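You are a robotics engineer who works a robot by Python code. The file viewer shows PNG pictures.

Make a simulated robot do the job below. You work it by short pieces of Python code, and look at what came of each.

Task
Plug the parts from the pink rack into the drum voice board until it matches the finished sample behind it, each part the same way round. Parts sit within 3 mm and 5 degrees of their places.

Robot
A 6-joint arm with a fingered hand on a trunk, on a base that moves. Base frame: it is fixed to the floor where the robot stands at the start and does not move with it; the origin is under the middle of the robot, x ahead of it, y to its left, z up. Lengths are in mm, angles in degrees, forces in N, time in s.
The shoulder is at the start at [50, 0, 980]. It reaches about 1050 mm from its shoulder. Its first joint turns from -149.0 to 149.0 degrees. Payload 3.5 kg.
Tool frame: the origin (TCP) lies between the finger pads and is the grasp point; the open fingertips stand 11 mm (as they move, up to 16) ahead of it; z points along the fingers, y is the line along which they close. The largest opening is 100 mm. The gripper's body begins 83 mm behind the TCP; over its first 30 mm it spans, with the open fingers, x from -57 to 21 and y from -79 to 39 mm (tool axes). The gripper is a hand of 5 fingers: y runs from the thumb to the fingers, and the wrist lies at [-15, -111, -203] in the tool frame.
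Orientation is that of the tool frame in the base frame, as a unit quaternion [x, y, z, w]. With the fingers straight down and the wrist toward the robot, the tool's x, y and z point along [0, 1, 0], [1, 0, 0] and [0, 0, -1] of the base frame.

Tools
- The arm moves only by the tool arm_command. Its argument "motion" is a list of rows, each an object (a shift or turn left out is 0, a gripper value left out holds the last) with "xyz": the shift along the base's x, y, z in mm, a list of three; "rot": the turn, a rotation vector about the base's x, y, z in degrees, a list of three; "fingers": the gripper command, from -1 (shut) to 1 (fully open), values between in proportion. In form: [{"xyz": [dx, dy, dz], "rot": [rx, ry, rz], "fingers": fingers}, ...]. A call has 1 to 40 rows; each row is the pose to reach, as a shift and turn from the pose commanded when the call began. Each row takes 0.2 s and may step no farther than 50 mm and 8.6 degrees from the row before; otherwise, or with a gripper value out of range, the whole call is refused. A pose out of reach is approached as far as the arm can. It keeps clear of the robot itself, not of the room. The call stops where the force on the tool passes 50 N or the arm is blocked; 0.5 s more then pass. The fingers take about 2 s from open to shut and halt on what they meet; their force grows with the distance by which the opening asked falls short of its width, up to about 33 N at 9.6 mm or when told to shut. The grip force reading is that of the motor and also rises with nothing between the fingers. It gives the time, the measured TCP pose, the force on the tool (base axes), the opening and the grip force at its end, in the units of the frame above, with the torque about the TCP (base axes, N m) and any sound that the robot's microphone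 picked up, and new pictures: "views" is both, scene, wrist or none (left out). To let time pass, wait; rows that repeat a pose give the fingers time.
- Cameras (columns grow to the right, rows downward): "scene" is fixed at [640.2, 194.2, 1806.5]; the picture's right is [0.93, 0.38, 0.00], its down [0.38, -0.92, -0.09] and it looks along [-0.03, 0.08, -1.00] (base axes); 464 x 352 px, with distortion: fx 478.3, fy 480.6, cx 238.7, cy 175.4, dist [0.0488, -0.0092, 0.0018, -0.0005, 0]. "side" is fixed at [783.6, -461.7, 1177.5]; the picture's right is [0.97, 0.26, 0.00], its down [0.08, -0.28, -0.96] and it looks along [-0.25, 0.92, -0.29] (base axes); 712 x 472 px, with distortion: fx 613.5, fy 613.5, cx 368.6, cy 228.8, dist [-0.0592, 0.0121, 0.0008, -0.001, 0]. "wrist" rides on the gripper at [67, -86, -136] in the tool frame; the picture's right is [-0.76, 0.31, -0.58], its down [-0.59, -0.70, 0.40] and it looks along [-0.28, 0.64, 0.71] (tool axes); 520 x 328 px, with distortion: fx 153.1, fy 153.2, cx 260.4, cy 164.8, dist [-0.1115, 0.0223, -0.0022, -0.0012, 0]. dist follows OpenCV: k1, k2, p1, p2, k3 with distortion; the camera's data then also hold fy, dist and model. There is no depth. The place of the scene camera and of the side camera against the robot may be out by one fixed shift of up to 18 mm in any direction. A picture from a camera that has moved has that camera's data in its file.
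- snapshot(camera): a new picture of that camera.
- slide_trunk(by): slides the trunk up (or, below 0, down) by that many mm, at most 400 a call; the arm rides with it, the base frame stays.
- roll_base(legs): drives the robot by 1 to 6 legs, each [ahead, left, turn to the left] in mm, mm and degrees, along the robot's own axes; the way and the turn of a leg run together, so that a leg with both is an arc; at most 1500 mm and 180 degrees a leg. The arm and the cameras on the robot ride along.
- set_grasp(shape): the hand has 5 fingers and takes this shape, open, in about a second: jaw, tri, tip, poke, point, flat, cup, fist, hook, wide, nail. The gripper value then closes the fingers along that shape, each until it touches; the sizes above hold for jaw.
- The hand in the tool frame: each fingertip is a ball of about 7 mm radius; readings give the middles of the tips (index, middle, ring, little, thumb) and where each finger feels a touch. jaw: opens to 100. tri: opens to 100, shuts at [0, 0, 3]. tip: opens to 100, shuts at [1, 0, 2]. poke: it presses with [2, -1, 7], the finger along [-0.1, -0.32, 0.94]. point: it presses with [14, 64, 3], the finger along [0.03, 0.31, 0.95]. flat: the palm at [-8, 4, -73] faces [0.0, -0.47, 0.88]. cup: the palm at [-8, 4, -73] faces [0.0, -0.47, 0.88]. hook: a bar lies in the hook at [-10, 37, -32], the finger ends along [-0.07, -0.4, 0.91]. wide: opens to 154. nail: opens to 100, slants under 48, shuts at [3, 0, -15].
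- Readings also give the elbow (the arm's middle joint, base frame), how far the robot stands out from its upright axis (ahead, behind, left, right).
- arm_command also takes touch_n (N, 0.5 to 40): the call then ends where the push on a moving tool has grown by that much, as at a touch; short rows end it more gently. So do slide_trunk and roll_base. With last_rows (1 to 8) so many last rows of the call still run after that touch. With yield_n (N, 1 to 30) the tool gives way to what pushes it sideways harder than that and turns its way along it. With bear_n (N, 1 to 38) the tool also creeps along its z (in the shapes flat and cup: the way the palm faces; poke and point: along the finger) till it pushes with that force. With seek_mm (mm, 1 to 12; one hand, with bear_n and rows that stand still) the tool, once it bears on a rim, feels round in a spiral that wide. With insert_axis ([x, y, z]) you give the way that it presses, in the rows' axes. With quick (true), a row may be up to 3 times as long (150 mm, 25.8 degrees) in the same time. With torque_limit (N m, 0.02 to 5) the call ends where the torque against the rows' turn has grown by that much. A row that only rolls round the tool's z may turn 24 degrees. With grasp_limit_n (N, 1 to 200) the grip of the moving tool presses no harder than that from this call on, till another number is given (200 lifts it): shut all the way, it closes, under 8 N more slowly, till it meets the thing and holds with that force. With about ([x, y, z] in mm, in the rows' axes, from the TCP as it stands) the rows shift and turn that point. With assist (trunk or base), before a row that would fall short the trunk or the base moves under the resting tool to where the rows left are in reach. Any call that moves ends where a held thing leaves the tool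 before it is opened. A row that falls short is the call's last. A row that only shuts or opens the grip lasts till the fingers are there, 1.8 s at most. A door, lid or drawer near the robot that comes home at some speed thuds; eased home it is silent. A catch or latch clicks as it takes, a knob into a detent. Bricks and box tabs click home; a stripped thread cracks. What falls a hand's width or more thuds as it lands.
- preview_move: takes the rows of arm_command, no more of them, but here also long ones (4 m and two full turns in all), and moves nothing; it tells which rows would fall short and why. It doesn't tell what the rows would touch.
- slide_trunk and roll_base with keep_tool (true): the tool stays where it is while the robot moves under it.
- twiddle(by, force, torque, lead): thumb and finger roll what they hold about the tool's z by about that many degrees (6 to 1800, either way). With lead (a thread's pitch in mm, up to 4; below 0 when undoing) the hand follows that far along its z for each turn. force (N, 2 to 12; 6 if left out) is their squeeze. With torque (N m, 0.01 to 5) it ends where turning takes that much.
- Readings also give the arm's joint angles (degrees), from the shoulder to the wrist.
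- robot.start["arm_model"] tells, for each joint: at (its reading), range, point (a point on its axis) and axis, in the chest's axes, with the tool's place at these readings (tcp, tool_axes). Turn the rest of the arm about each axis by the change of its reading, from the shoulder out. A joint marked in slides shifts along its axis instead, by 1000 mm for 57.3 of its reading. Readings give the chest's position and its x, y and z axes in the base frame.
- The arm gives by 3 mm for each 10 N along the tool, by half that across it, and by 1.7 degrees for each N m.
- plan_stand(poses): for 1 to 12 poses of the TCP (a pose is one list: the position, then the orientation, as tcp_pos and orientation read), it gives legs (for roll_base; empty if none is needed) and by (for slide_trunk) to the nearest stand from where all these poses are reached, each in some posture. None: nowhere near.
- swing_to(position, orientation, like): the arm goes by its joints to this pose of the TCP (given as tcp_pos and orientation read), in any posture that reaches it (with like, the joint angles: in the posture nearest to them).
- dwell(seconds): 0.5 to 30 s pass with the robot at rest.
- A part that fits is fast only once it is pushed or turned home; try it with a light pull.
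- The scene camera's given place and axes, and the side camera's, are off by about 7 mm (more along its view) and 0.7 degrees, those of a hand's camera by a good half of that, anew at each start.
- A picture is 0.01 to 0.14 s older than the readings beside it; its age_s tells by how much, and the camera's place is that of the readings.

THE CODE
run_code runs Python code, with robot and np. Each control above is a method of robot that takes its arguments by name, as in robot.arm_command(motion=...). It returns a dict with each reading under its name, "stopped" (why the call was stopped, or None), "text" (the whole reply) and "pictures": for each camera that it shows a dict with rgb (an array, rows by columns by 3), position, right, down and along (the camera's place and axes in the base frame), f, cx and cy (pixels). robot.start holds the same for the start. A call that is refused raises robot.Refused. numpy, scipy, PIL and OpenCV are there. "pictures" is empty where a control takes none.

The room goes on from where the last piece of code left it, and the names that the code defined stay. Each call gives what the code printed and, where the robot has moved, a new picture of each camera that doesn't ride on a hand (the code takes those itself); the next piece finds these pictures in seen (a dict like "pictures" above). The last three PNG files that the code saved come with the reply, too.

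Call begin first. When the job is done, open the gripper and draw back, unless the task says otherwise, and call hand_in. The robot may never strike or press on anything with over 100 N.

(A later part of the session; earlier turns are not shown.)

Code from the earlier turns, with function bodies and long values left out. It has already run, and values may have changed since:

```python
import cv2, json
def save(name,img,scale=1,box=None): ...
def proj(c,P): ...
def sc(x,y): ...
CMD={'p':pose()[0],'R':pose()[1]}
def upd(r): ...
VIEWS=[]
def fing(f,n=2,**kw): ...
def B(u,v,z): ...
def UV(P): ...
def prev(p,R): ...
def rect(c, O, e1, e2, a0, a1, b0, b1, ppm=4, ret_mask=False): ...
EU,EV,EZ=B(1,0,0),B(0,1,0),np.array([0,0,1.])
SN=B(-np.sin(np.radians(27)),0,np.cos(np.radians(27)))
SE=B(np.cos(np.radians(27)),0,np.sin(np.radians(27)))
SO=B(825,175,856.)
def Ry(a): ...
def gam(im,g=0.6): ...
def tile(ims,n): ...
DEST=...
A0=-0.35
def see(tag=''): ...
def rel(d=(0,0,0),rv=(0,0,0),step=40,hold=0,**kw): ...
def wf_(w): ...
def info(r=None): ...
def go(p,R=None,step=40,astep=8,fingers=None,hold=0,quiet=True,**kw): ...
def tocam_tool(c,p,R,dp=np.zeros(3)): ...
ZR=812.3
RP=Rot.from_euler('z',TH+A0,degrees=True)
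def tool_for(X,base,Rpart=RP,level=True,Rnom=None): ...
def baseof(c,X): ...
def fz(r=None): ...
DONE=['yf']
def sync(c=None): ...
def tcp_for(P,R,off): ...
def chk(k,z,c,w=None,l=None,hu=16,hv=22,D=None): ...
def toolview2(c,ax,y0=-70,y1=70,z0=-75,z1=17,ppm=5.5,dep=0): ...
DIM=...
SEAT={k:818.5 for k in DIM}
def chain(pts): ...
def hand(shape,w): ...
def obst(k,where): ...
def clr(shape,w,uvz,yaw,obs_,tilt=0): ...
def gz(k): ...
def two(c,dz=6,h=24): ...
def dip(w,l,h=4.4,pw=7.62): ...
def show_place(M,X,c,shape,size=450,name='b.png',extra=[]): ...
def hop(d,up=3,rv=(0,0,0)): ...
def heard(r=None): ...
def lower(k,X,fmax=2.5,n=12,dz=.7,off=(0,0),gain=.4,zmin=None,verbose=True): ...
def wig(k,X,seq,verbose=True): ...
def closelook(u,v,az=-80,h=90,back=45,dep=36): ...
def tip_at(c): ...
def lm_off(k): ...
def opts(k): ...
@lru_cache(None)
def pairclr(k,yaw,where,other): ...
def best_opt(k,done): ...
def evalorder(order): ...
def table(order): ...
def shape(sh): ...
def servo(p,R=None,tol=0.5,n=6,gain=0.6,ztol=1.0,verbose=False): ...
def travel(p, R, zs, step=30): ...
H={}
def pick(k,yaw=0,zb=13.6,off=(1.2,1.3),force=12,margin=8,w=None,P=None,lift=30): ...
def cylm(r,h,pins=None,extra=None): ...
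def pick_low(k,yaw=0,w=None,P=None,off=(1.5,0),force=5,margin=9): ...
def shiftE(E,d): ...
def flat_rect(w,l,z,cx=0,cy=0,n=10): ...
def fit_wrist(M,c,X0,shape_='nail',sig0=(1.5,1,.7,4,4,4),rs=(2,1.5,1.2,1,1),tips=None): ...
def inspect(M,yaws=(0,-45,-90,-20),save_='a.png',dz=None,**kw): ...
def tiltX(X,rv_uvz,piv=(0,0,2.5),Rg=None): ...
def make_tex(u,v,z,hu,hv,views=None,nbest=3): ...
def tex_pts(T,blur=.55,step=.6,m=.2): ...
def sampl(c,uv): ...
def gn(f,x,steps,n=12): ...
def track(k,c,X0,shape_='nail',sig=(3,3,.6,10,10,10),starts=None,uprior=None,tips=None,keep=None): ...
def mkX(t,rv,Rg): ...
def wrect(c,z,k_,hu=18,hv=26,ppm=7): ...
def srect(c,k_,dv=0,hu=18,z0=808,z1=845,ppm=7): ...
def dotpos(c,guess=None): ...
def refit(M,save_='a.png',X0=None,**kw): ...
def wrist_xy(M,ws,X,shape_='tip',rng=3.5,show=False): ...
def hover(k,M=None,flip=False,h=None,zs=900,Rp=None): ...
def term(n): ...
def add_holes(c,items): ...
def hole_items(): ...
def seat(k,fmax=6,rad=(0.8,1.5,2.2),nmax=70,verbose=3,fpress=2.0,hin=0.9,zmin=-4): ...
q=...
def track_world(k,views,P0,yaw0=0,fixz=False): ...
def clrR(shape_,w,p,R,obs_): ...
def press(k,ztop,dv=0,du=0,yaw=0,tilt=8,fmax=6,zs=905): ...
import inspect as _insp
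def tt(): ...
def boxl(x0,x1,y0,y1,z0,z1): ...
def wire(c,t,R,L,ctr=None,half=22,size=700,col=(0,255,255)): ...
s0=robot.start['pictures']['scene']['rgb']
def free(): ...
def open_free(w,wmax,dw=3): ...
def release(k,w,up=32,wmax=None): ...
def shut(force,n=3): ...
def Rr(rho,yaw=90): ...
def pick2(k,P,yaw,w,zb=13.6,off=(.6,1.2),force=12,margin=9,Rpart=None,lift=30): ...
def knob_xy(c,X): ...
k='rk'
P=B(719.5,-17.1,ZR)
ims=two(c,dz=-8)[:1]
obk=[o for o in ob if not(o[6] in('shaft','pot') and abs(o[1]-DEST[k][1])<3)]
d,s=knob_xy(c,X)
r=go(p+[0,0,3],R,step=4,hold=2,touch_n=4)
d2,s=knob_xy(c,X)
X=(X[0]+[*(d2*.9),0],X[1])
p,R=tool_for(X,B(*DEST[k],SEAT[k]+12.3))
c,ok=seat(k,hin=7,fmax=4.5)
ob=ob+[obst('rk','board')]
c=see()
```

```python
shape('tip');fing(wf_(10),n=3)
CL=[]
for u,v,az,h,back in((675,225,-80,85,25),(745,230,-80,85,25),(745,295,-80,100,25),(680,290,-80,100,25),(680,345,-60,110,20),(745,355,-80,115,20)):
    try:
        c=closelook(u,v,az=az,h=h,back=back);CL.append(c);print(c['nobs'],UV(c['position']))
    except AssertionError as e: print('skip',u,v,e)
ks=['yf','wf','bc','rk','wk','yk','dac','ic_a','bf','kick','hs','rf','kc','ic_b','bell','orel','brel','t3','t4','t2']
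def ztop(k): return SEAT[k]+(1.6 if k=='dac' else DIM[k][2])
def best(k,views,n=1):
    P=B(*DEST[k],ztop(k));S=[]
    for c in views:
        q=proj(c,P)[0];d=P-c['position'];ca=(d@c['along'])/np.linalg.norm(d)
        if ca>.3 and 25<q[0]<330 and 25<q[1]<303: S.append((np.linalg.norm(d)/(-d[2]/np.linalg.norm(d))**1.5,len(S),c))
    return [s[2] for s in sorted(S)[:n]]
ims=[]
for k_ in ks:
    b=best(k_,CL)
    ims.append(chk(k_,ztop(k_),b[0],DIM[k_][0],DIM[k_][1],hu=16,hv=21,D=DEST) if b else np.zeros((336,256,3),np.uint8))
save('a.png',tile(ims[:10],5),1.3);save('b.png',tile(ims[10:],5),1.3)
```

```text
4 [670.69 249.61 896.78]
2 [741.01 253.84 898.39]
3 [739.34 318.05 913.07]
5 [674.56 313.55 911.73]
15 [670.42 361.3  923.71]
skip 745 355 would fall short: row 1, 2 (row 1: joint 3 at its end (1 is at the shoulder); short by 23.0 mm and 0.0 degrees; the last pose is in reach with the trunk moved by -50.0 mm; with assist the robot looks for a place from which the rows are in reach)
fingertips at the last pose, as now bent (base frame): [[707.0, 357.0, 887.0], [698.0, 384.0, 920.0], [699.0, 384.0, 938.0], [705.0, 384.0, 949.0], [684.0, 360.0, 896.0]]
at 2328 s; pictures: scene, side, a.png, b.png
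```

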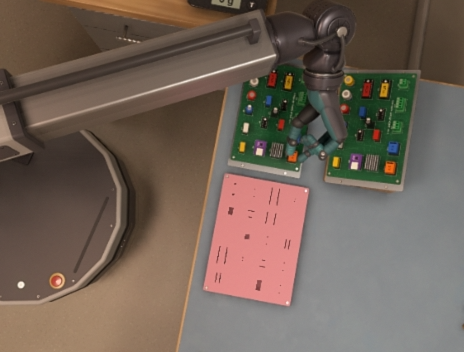

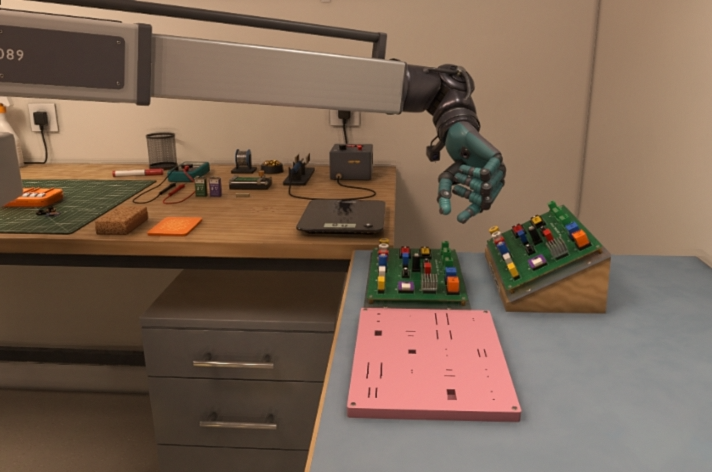

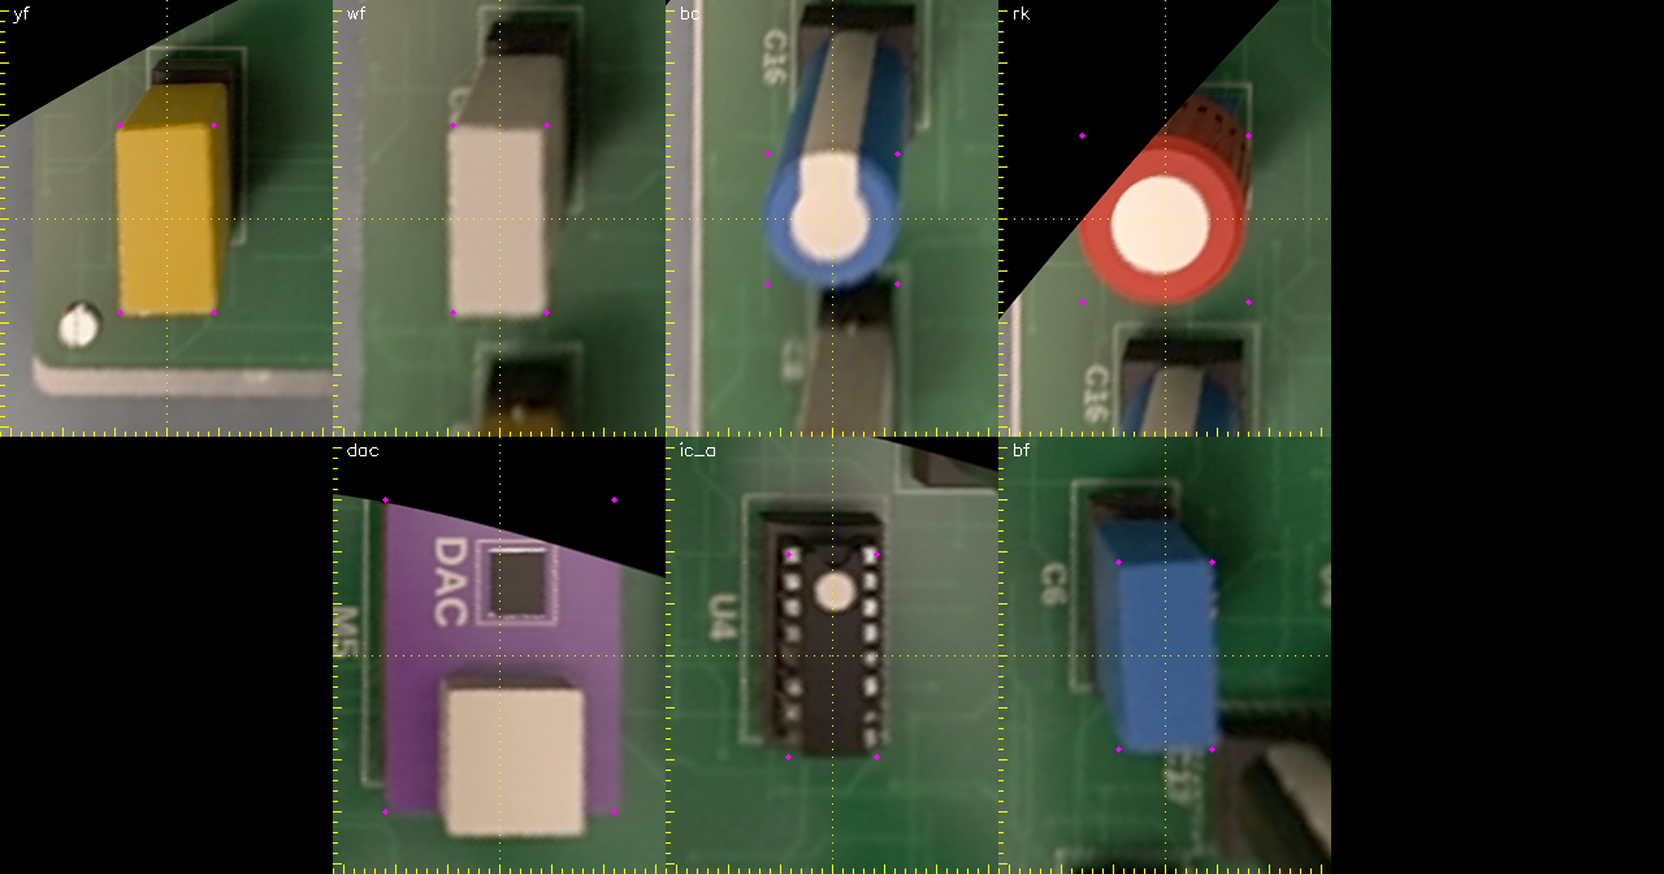

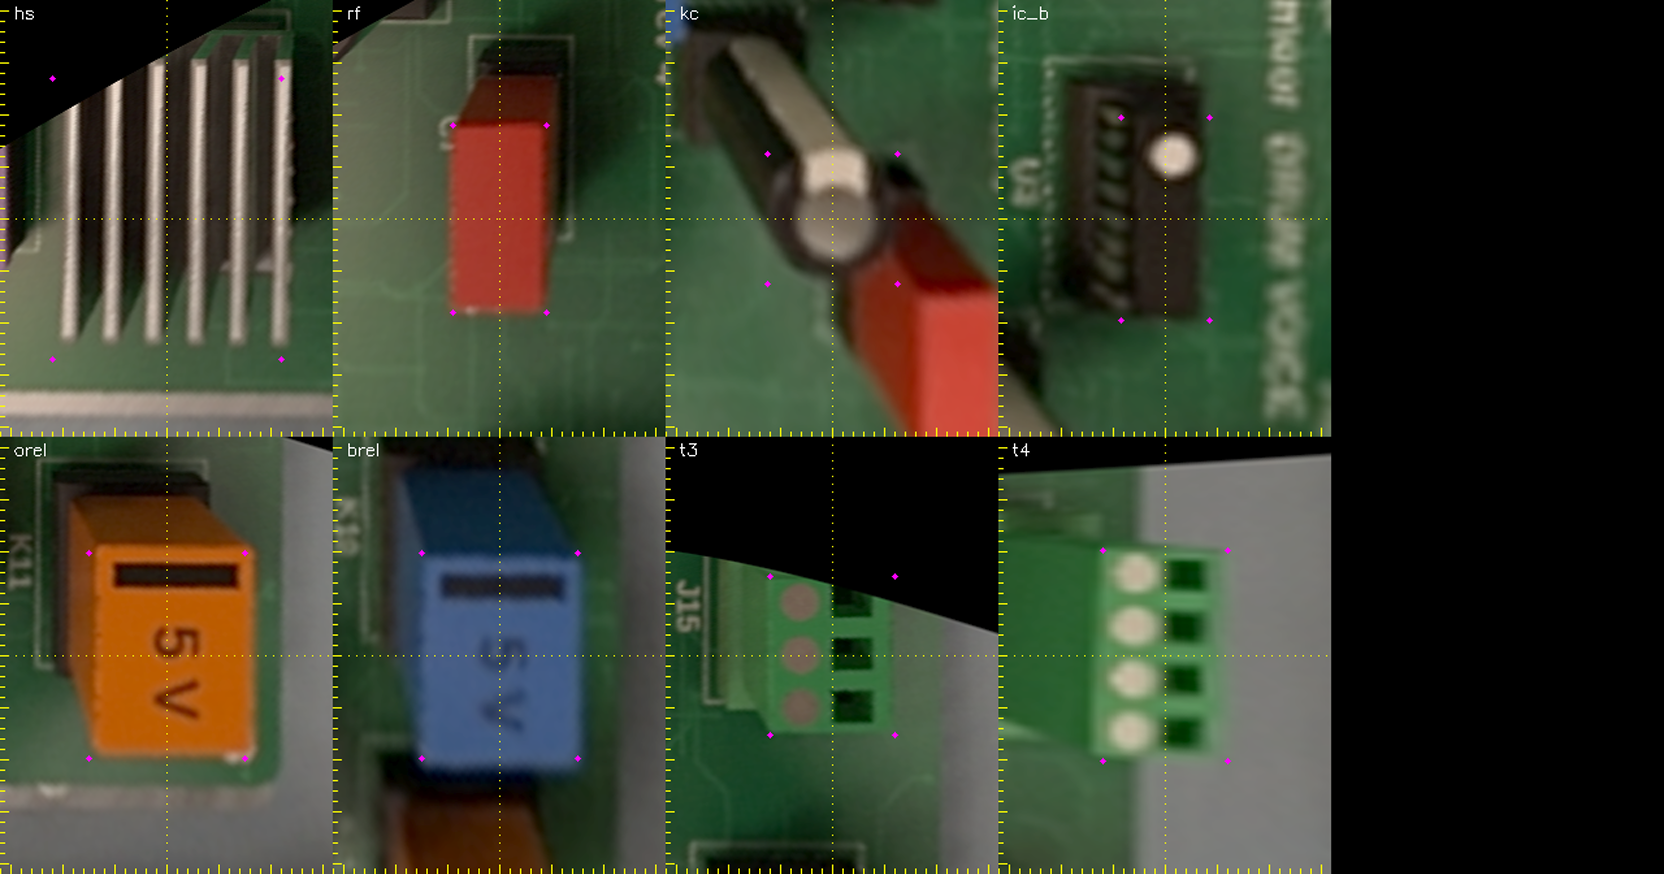

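```python
CL2=[]
for u,v,az,h,back in((665,365,-30,120,35),(700,372,-20,135,40),(740,372,0,150,55)):
    try:
        c=closelook(u,v,az=az,h=h,back=back);CL2.append(c);print(c['nobs'],UV(c['position']))
    except AssertionError as e: print('skip',u,v,str(e)[:150])
ims=[]
for k_ in('wk','yk','kick','bell','t2'):
    b=best(k_,CL+CL2)
    ims.append(chk(k_,ztop(k_),b[0],DIM[k_][0],DIM[k_][1],hu=16,hv=23,D=DEST) if b else np.zeros((368,256,3),np.uint8))
save('a.png',tile(ims,5),1.3)
for n in('smp','sv','sv2'):
    x=globals()[n];print(n,type(x),len(x) if hasattr(x,'__len__') else '')
print([(i,UV(v['position']).round().tolist(),v.get('tag')) for i,v in enumerate(VIEWS)])
```

```text
17 [635.71 380.78 933.5 ]
13 [662.09 384.81 948.41]
9 [685.29 371.9  963.6 ]
smp <class 'function'> 
sv <class 'list'> 3
sv2 <class 'list'> 4
[(0, [535.0, 270.0, 1237.0], ''), (1, [633.0, 269.0, 1000.0], 'board'), (2, [793.0, 329.0, 989.0], 'smp'), (3, [791.0, 269.0, 988.0], 'smp'), (4, [792.0, 211.0, 989.0], 'smp'), (5, [757.0, 239.0, 968.0], 'smp'), (6, [757.0, 299.0, 967.0], 'smp'), (7, [759.0, 350.0, 966.0], 'smp'), (8, [759.0, 390.0, 968.0], 'smp'), (9, [703.0, 381.0, 1002.0], 'mix'), (10, [625.0, 379.0, 988.0], 'br'), (11, [622.0, 298.0, 989.0], 'br'), (12, [622.0, 220.0, 987.0], 'br'), (13, [622.0, 130.0, 979.0], 'br'), (14, [601.0, 128.0, 953.0], 'br'), (15, [592.0, 49.0, 954.0], 'br'), (16, [593.0, -32.0, 952.0], 'br'), (17, [663.0, -31.0, 951.0], 'br'), (18, [662.0, 49.0, 953.0], 'br'), (19, [663.0, 129.0, 956.0], 'br'), (20, [583.0, 101.0, 1048.0], 't'), (21, [617.0, 125.0, 1099.0], 'vert'), (22, [616.0, 5.0, 1038.0], 'vert'), (23, [615.0, 105.0, 1037.0], 'vert'), (24, [616.0, 217.0, 1038.0], 'vert'), (25, [616.0, 316.0, 1029.0], 'vert'), (26, [617.0, 397.0, 1028.0], 'vert'), (27,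 [688.0, 407.0, 1038.0], 'vert'), (28, [761.0, 390.0, 1036.0], 'vert'), (29, [760.0, 270.0, 1036.0], 'vert'), (30, [760.0, 150.0, 1038.0], 'vert'), (31, [688.0, 67.0, 1038.0], 'vert'), (32, [595.0, -15.0, 1039.0], 'vert'), (33, [628.0, -81.0, 1038.0], 'vert'), (34, [629.0, 41.0, 1039.0], 'vert'), (35, [627.0, 180.0, 1037.0], 'vert'), (36, [594.0, 245.0, 1038.0], 'vert'), (37, [579.0, 182.0, 1098.0], 'vert'), (38, [616.0, 264.0, 1068.0], 'vert'), (39, [642.0, 329.0, 961.0], 'bclose'), (40, [694.0, 399.0, 916.0], 'bclose'), (41, [692.0, 423.0, 906.0], 'bclose'), (42, [730.0, 368.0, 907.0], 'bclose'), (43, [683.0, 368.0, 908.0], 'bclose'), (44, [682.0, 307.0, 912.0], 'bclose'), (45, [731.0, 305.0, 911.0], 'bclose'), (46, [718.0, 258.0, 913.0], 'bclose'), (47, [718.0, 197.0, 922.0], 'rclose'), (48, [764.0, 148.0, 923.0], 'rclose'), (49, [681.0, 148.0, 923.0], 'rclose'), (50, [682.0, 78.0, 918.0], 'rclose'), (51, [773.0, 79.0, 915.0], 'rclose'), (52, [774.0, 9.0, 916.0], 'rclose'), (53, [694.0, 7.0, 918.0], 'rclose'), (54, [642.0, 9.0, 922.0], 'rclose'), (55, [562.0, 0.0, 892.0], 'rclose'), (56, [561.0, 89.0, 892.0], 'rclose'), (57, [573.0, 181.0, 892.0], 'rclose'), (58, [572.0, 260.0, 892.0], 'rclose'), (59, [580.0, 345.0, 892.0], 'rclose'), (60, [616.0, 267.0, 1068.0], 'vert')]
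at 2342 s; pictures: scene, side, a.png
```

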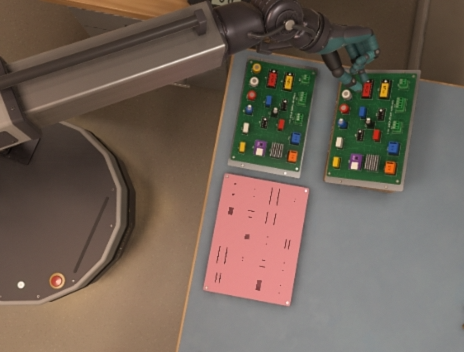

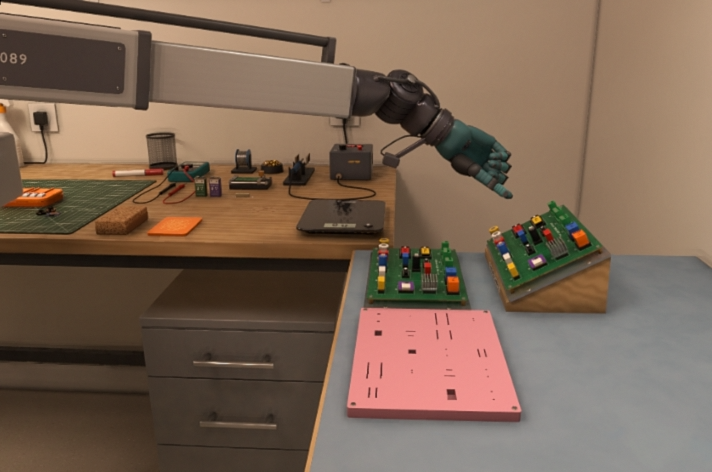

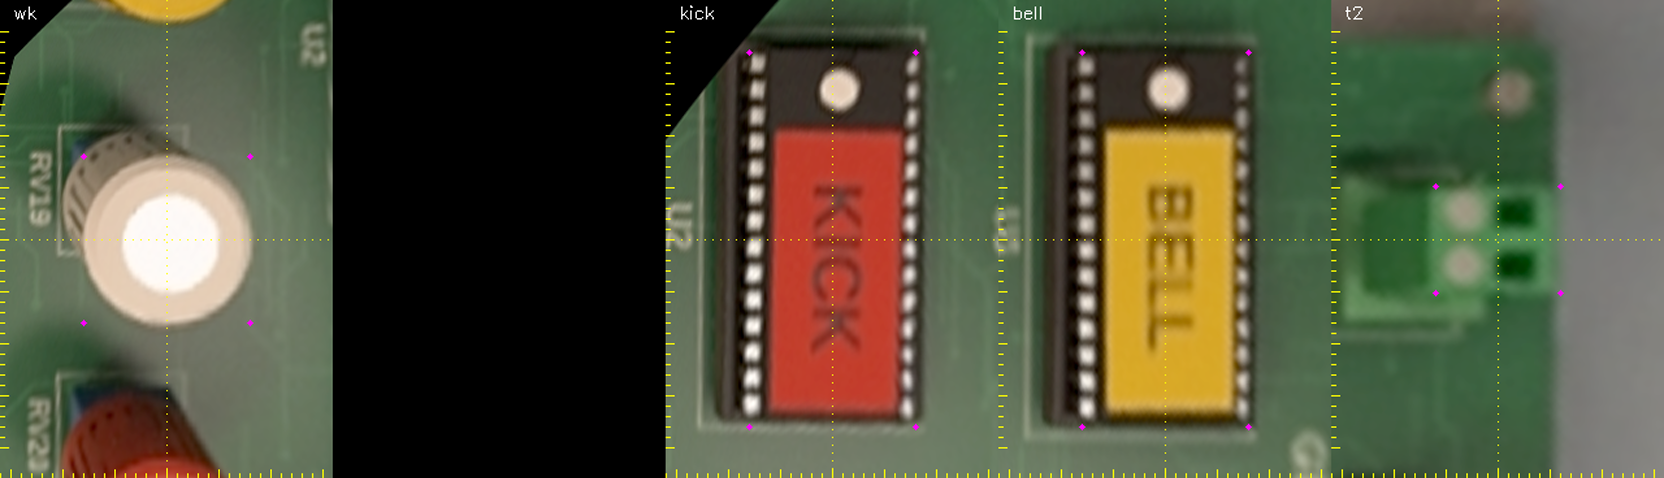

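```python
go(CMD['p']+B(-40,-20,40),step=20);go(B(740,330,960),Ry(A0),step=25,astep=7);go(B(740,330,890),step=15,hold=2);cv=see();print(cv['nobs'])
cl=None
try:
    cl=closelook(660,340,az=0,h=55,back=75,dep=25)
except AssertionError as e: print('skip',str(e)[:120])
Vv=B(0,1,0);
S=[gam(rect(VIEWS[i],SO+SN*8,SE,Vv,-90,90,-130,130,3),.75) for i in(5,7)]
ims=[gam(rect(cv,B(708,296,828),EU,EV,-90,90,-130,130,3),.75)]+S
save('a.png',np.hstack(ims));save('b.png',chk('yk',835.8,cv,16,16,hu=18,hv=18,D=DEST),1.5)
if cl is not None: save('c.png',gam(rect(cl,B(658.7,330,828),-EV,EZ,-75,75,-22,22,10),.75))
```

```text
16
at 2357 s; pictures: scene, side, a.png, b.png, c.png
```

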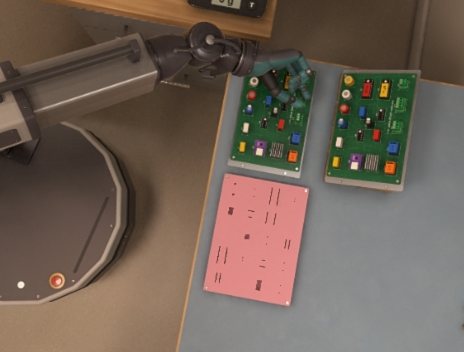

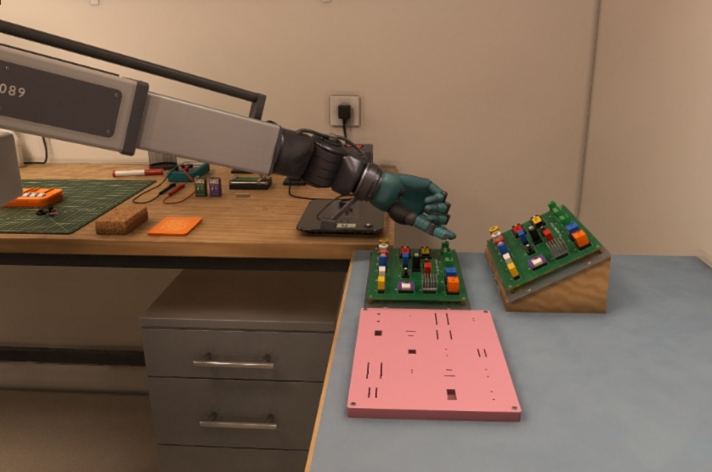

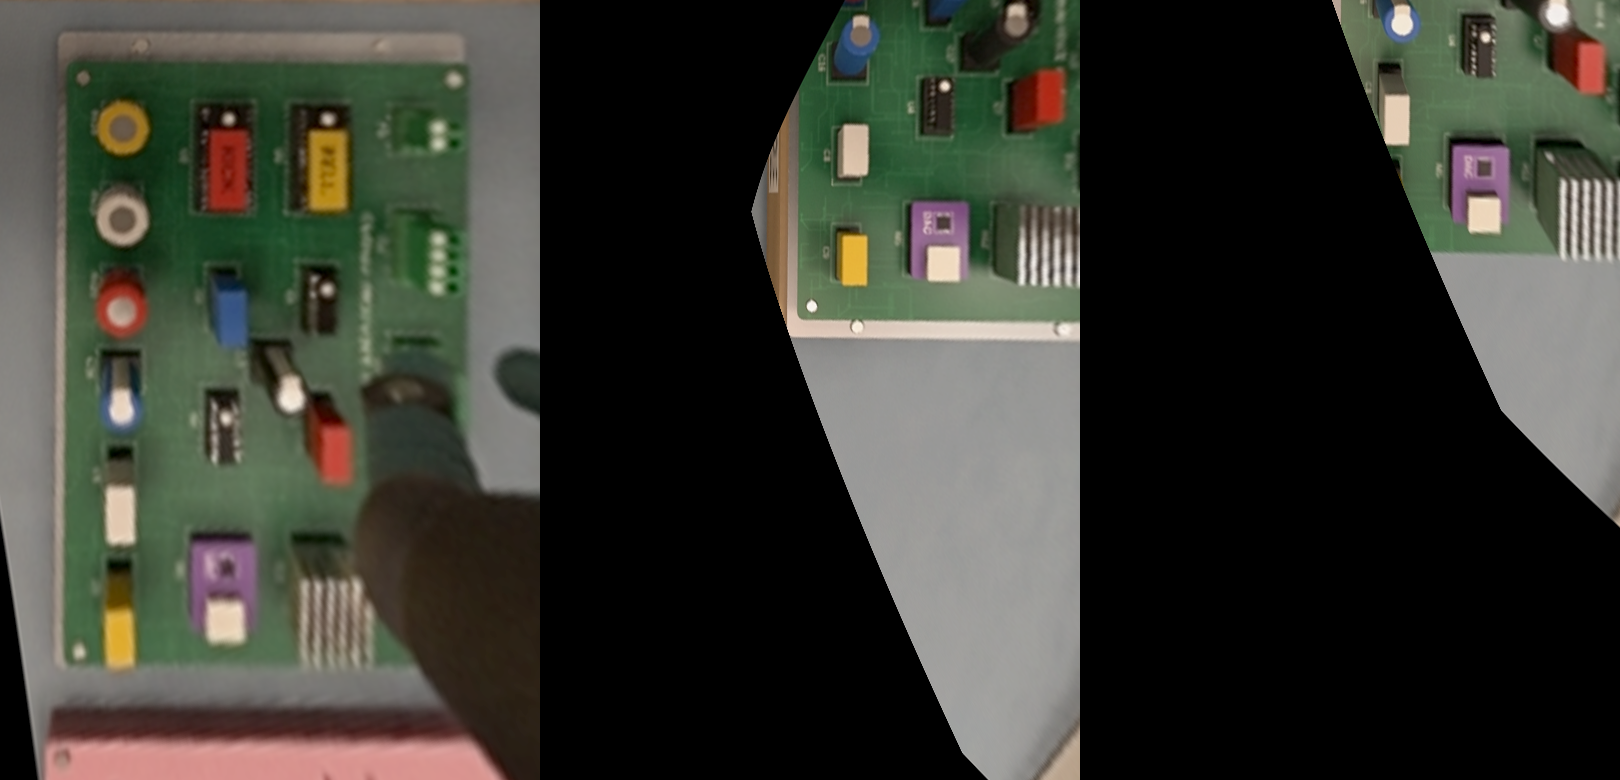

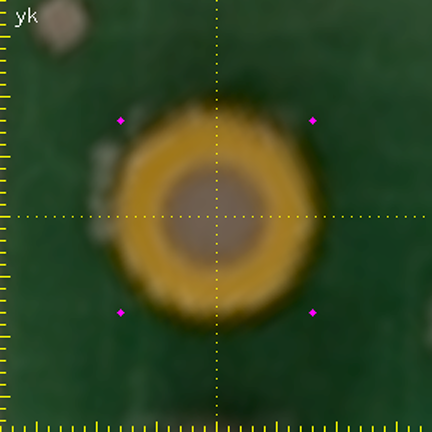

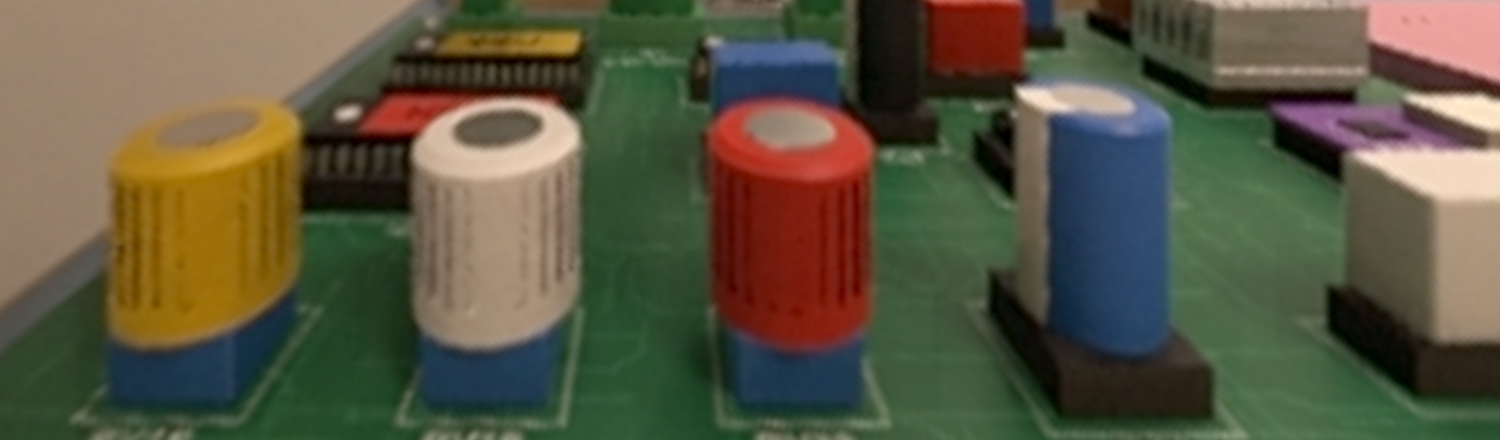

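```python
go(CMD['p']+[0,0,70],step=15);go(B(660,200,1020),Ry(A0),step=25,astep=7)
shape('jaw');fing(1,n=3,grasp_limit_n=200)
q=B(500,0,1060);print(prev(q,Ry(A0))[:60]);go(q,Ry(A0),step=30,hold=2)
r=upd(robot.dwell(seconds=3));info();print(heard())
O=SO+SN*10+SE*60+Vv*100
save('a.png',np.hstack([gam(rect(VIEWS[i],O,SE,Vv,-80,80,-115,115,3.6),.75) for i in(2,3,8)]))
sc=robot.snapshot(camera='scene')['pictures']['scene']['rgb'];s0=robot.start['pictures']['scene']['rgb']
save('b.png',np.hstack([cv2.resize(x[40:320,190:440],None,fx=3.2,fy=3.2,interpolation=cv2.INTER_CUBIC) for x in(s0,sc)]))
```

```text
would fall short: row 2, 3, 4, 5, 6, 7 (row 2: joint 3 at it
Traceback (most recent call last):
  File "code161", line 3, in <module>
    q=B(500,0,1060);print(prev(q,Ry(A0))[:60]);go(q,Ry(A0),step=30,hold=2)
                                               ~~^^^^^^^^^^^^^^^^^^^^^^^^^
  File "code28", line 11, in go
    if short: raise Exception(short[0])
              ^^^^^^^^^^^^^^^^^^^^^^^^^
Exception: out of reach, approached as far as the arm can: row 3 (row 3: joint 3 at its end (1 is at the shoulder); short by 20.0 mm and 0.0 degrees)
at 2367 s; pictures: scene, side
```

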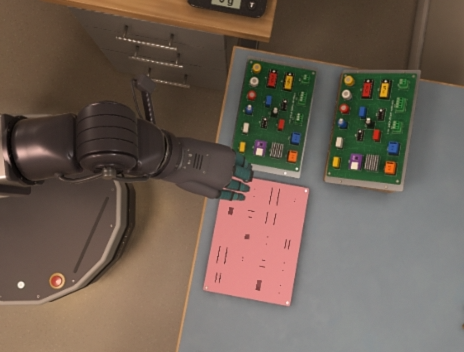

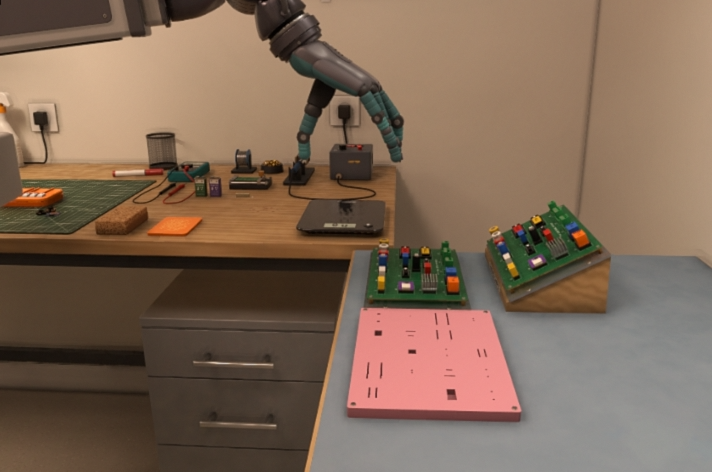

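```python
q=B(660,-20,1040);t=prev(q,Ry(A0));print(t[:60])
if t.startswith('every'): go(q,Ry(A0),step=25,hold=2)
r=upd(robot.dwell(seconds=3));info();print(heard())
O=SO+SN*10+SE*60+Vv*100
save('a.png',np.hstack([gam(rect(VIEWS[i],O,SE,Vv,-80,80,-115,115,3.6),.75) for i in(2,3,8)]))
sc=robot.snapshot(camera='scene')['pictures']['scene']['rgb'];s0=robot.start['pictures']['scene']['rgb']
save('b.png',np.hstack([cv2.resize(x[40:320,190:440],None,fx=3.2,fy=3.2,interpolation=cv2.INTER_CUBIC) for x in(s0,sc)]))
```

```text
every row is in reach
fingertips at the last pose, as now be
t 2371.7 p [ 660.15  -21.08 1038.8 ] F [-0.11 -0.49  0.1 ] w 100.1 gf 0.1 tips [6.0, 56.4, -0.3] [-0.4, -58.2, 2.9] ['mean force: [-0.12, -0.11, 0.18]']
at 2372 s; pictures: scene, side, a.png, b.png
```

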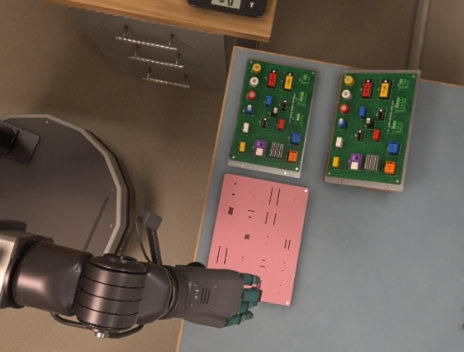

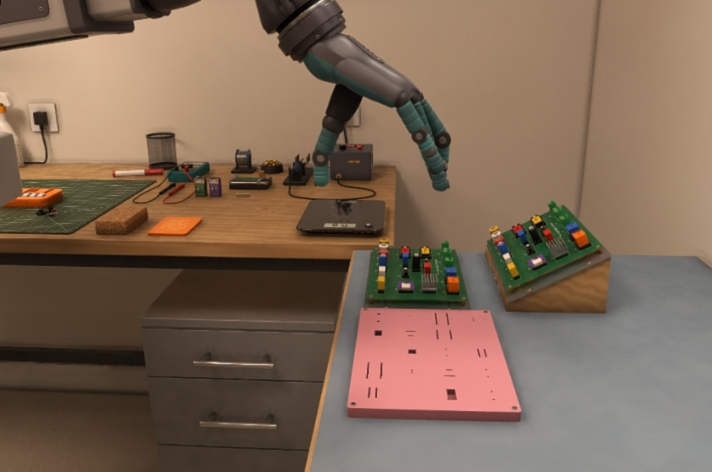

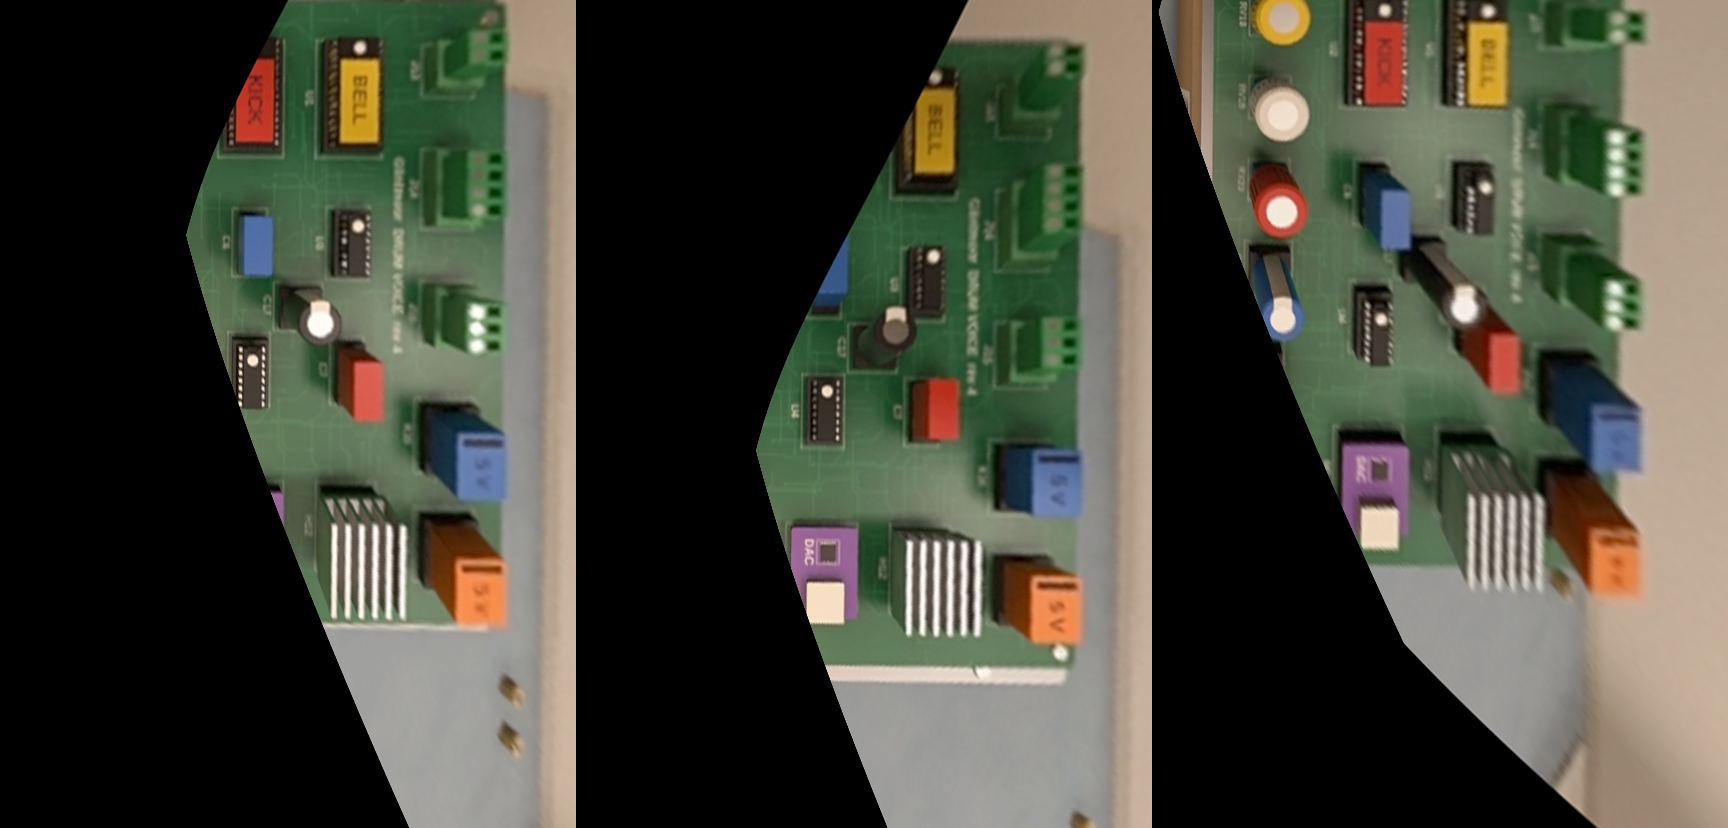

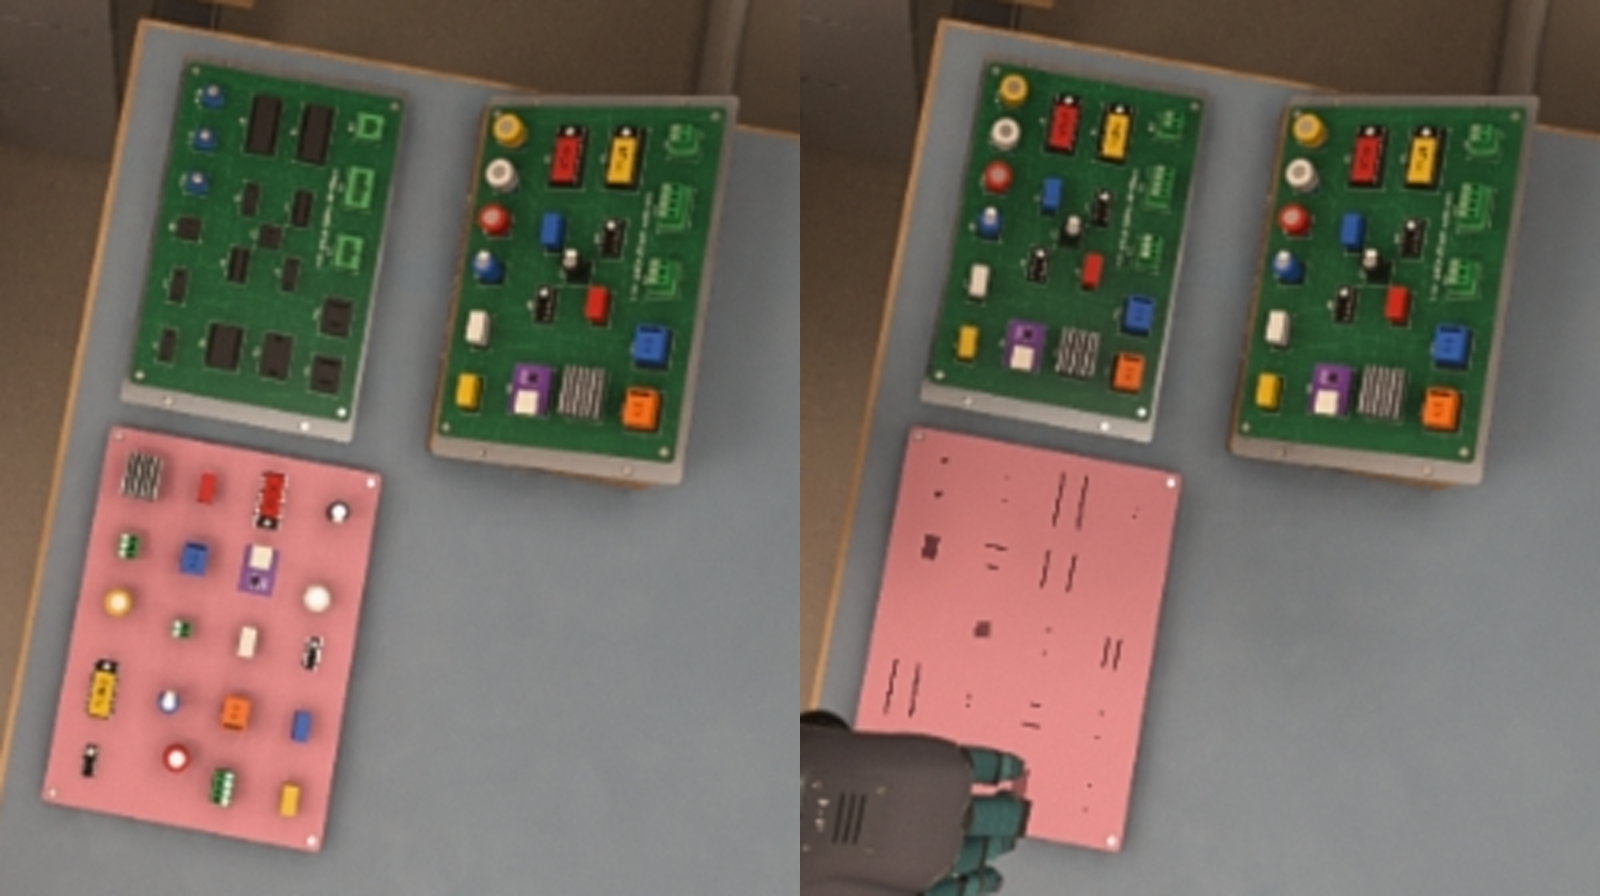

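Request:
hand_in()

```text
Handed in.
```

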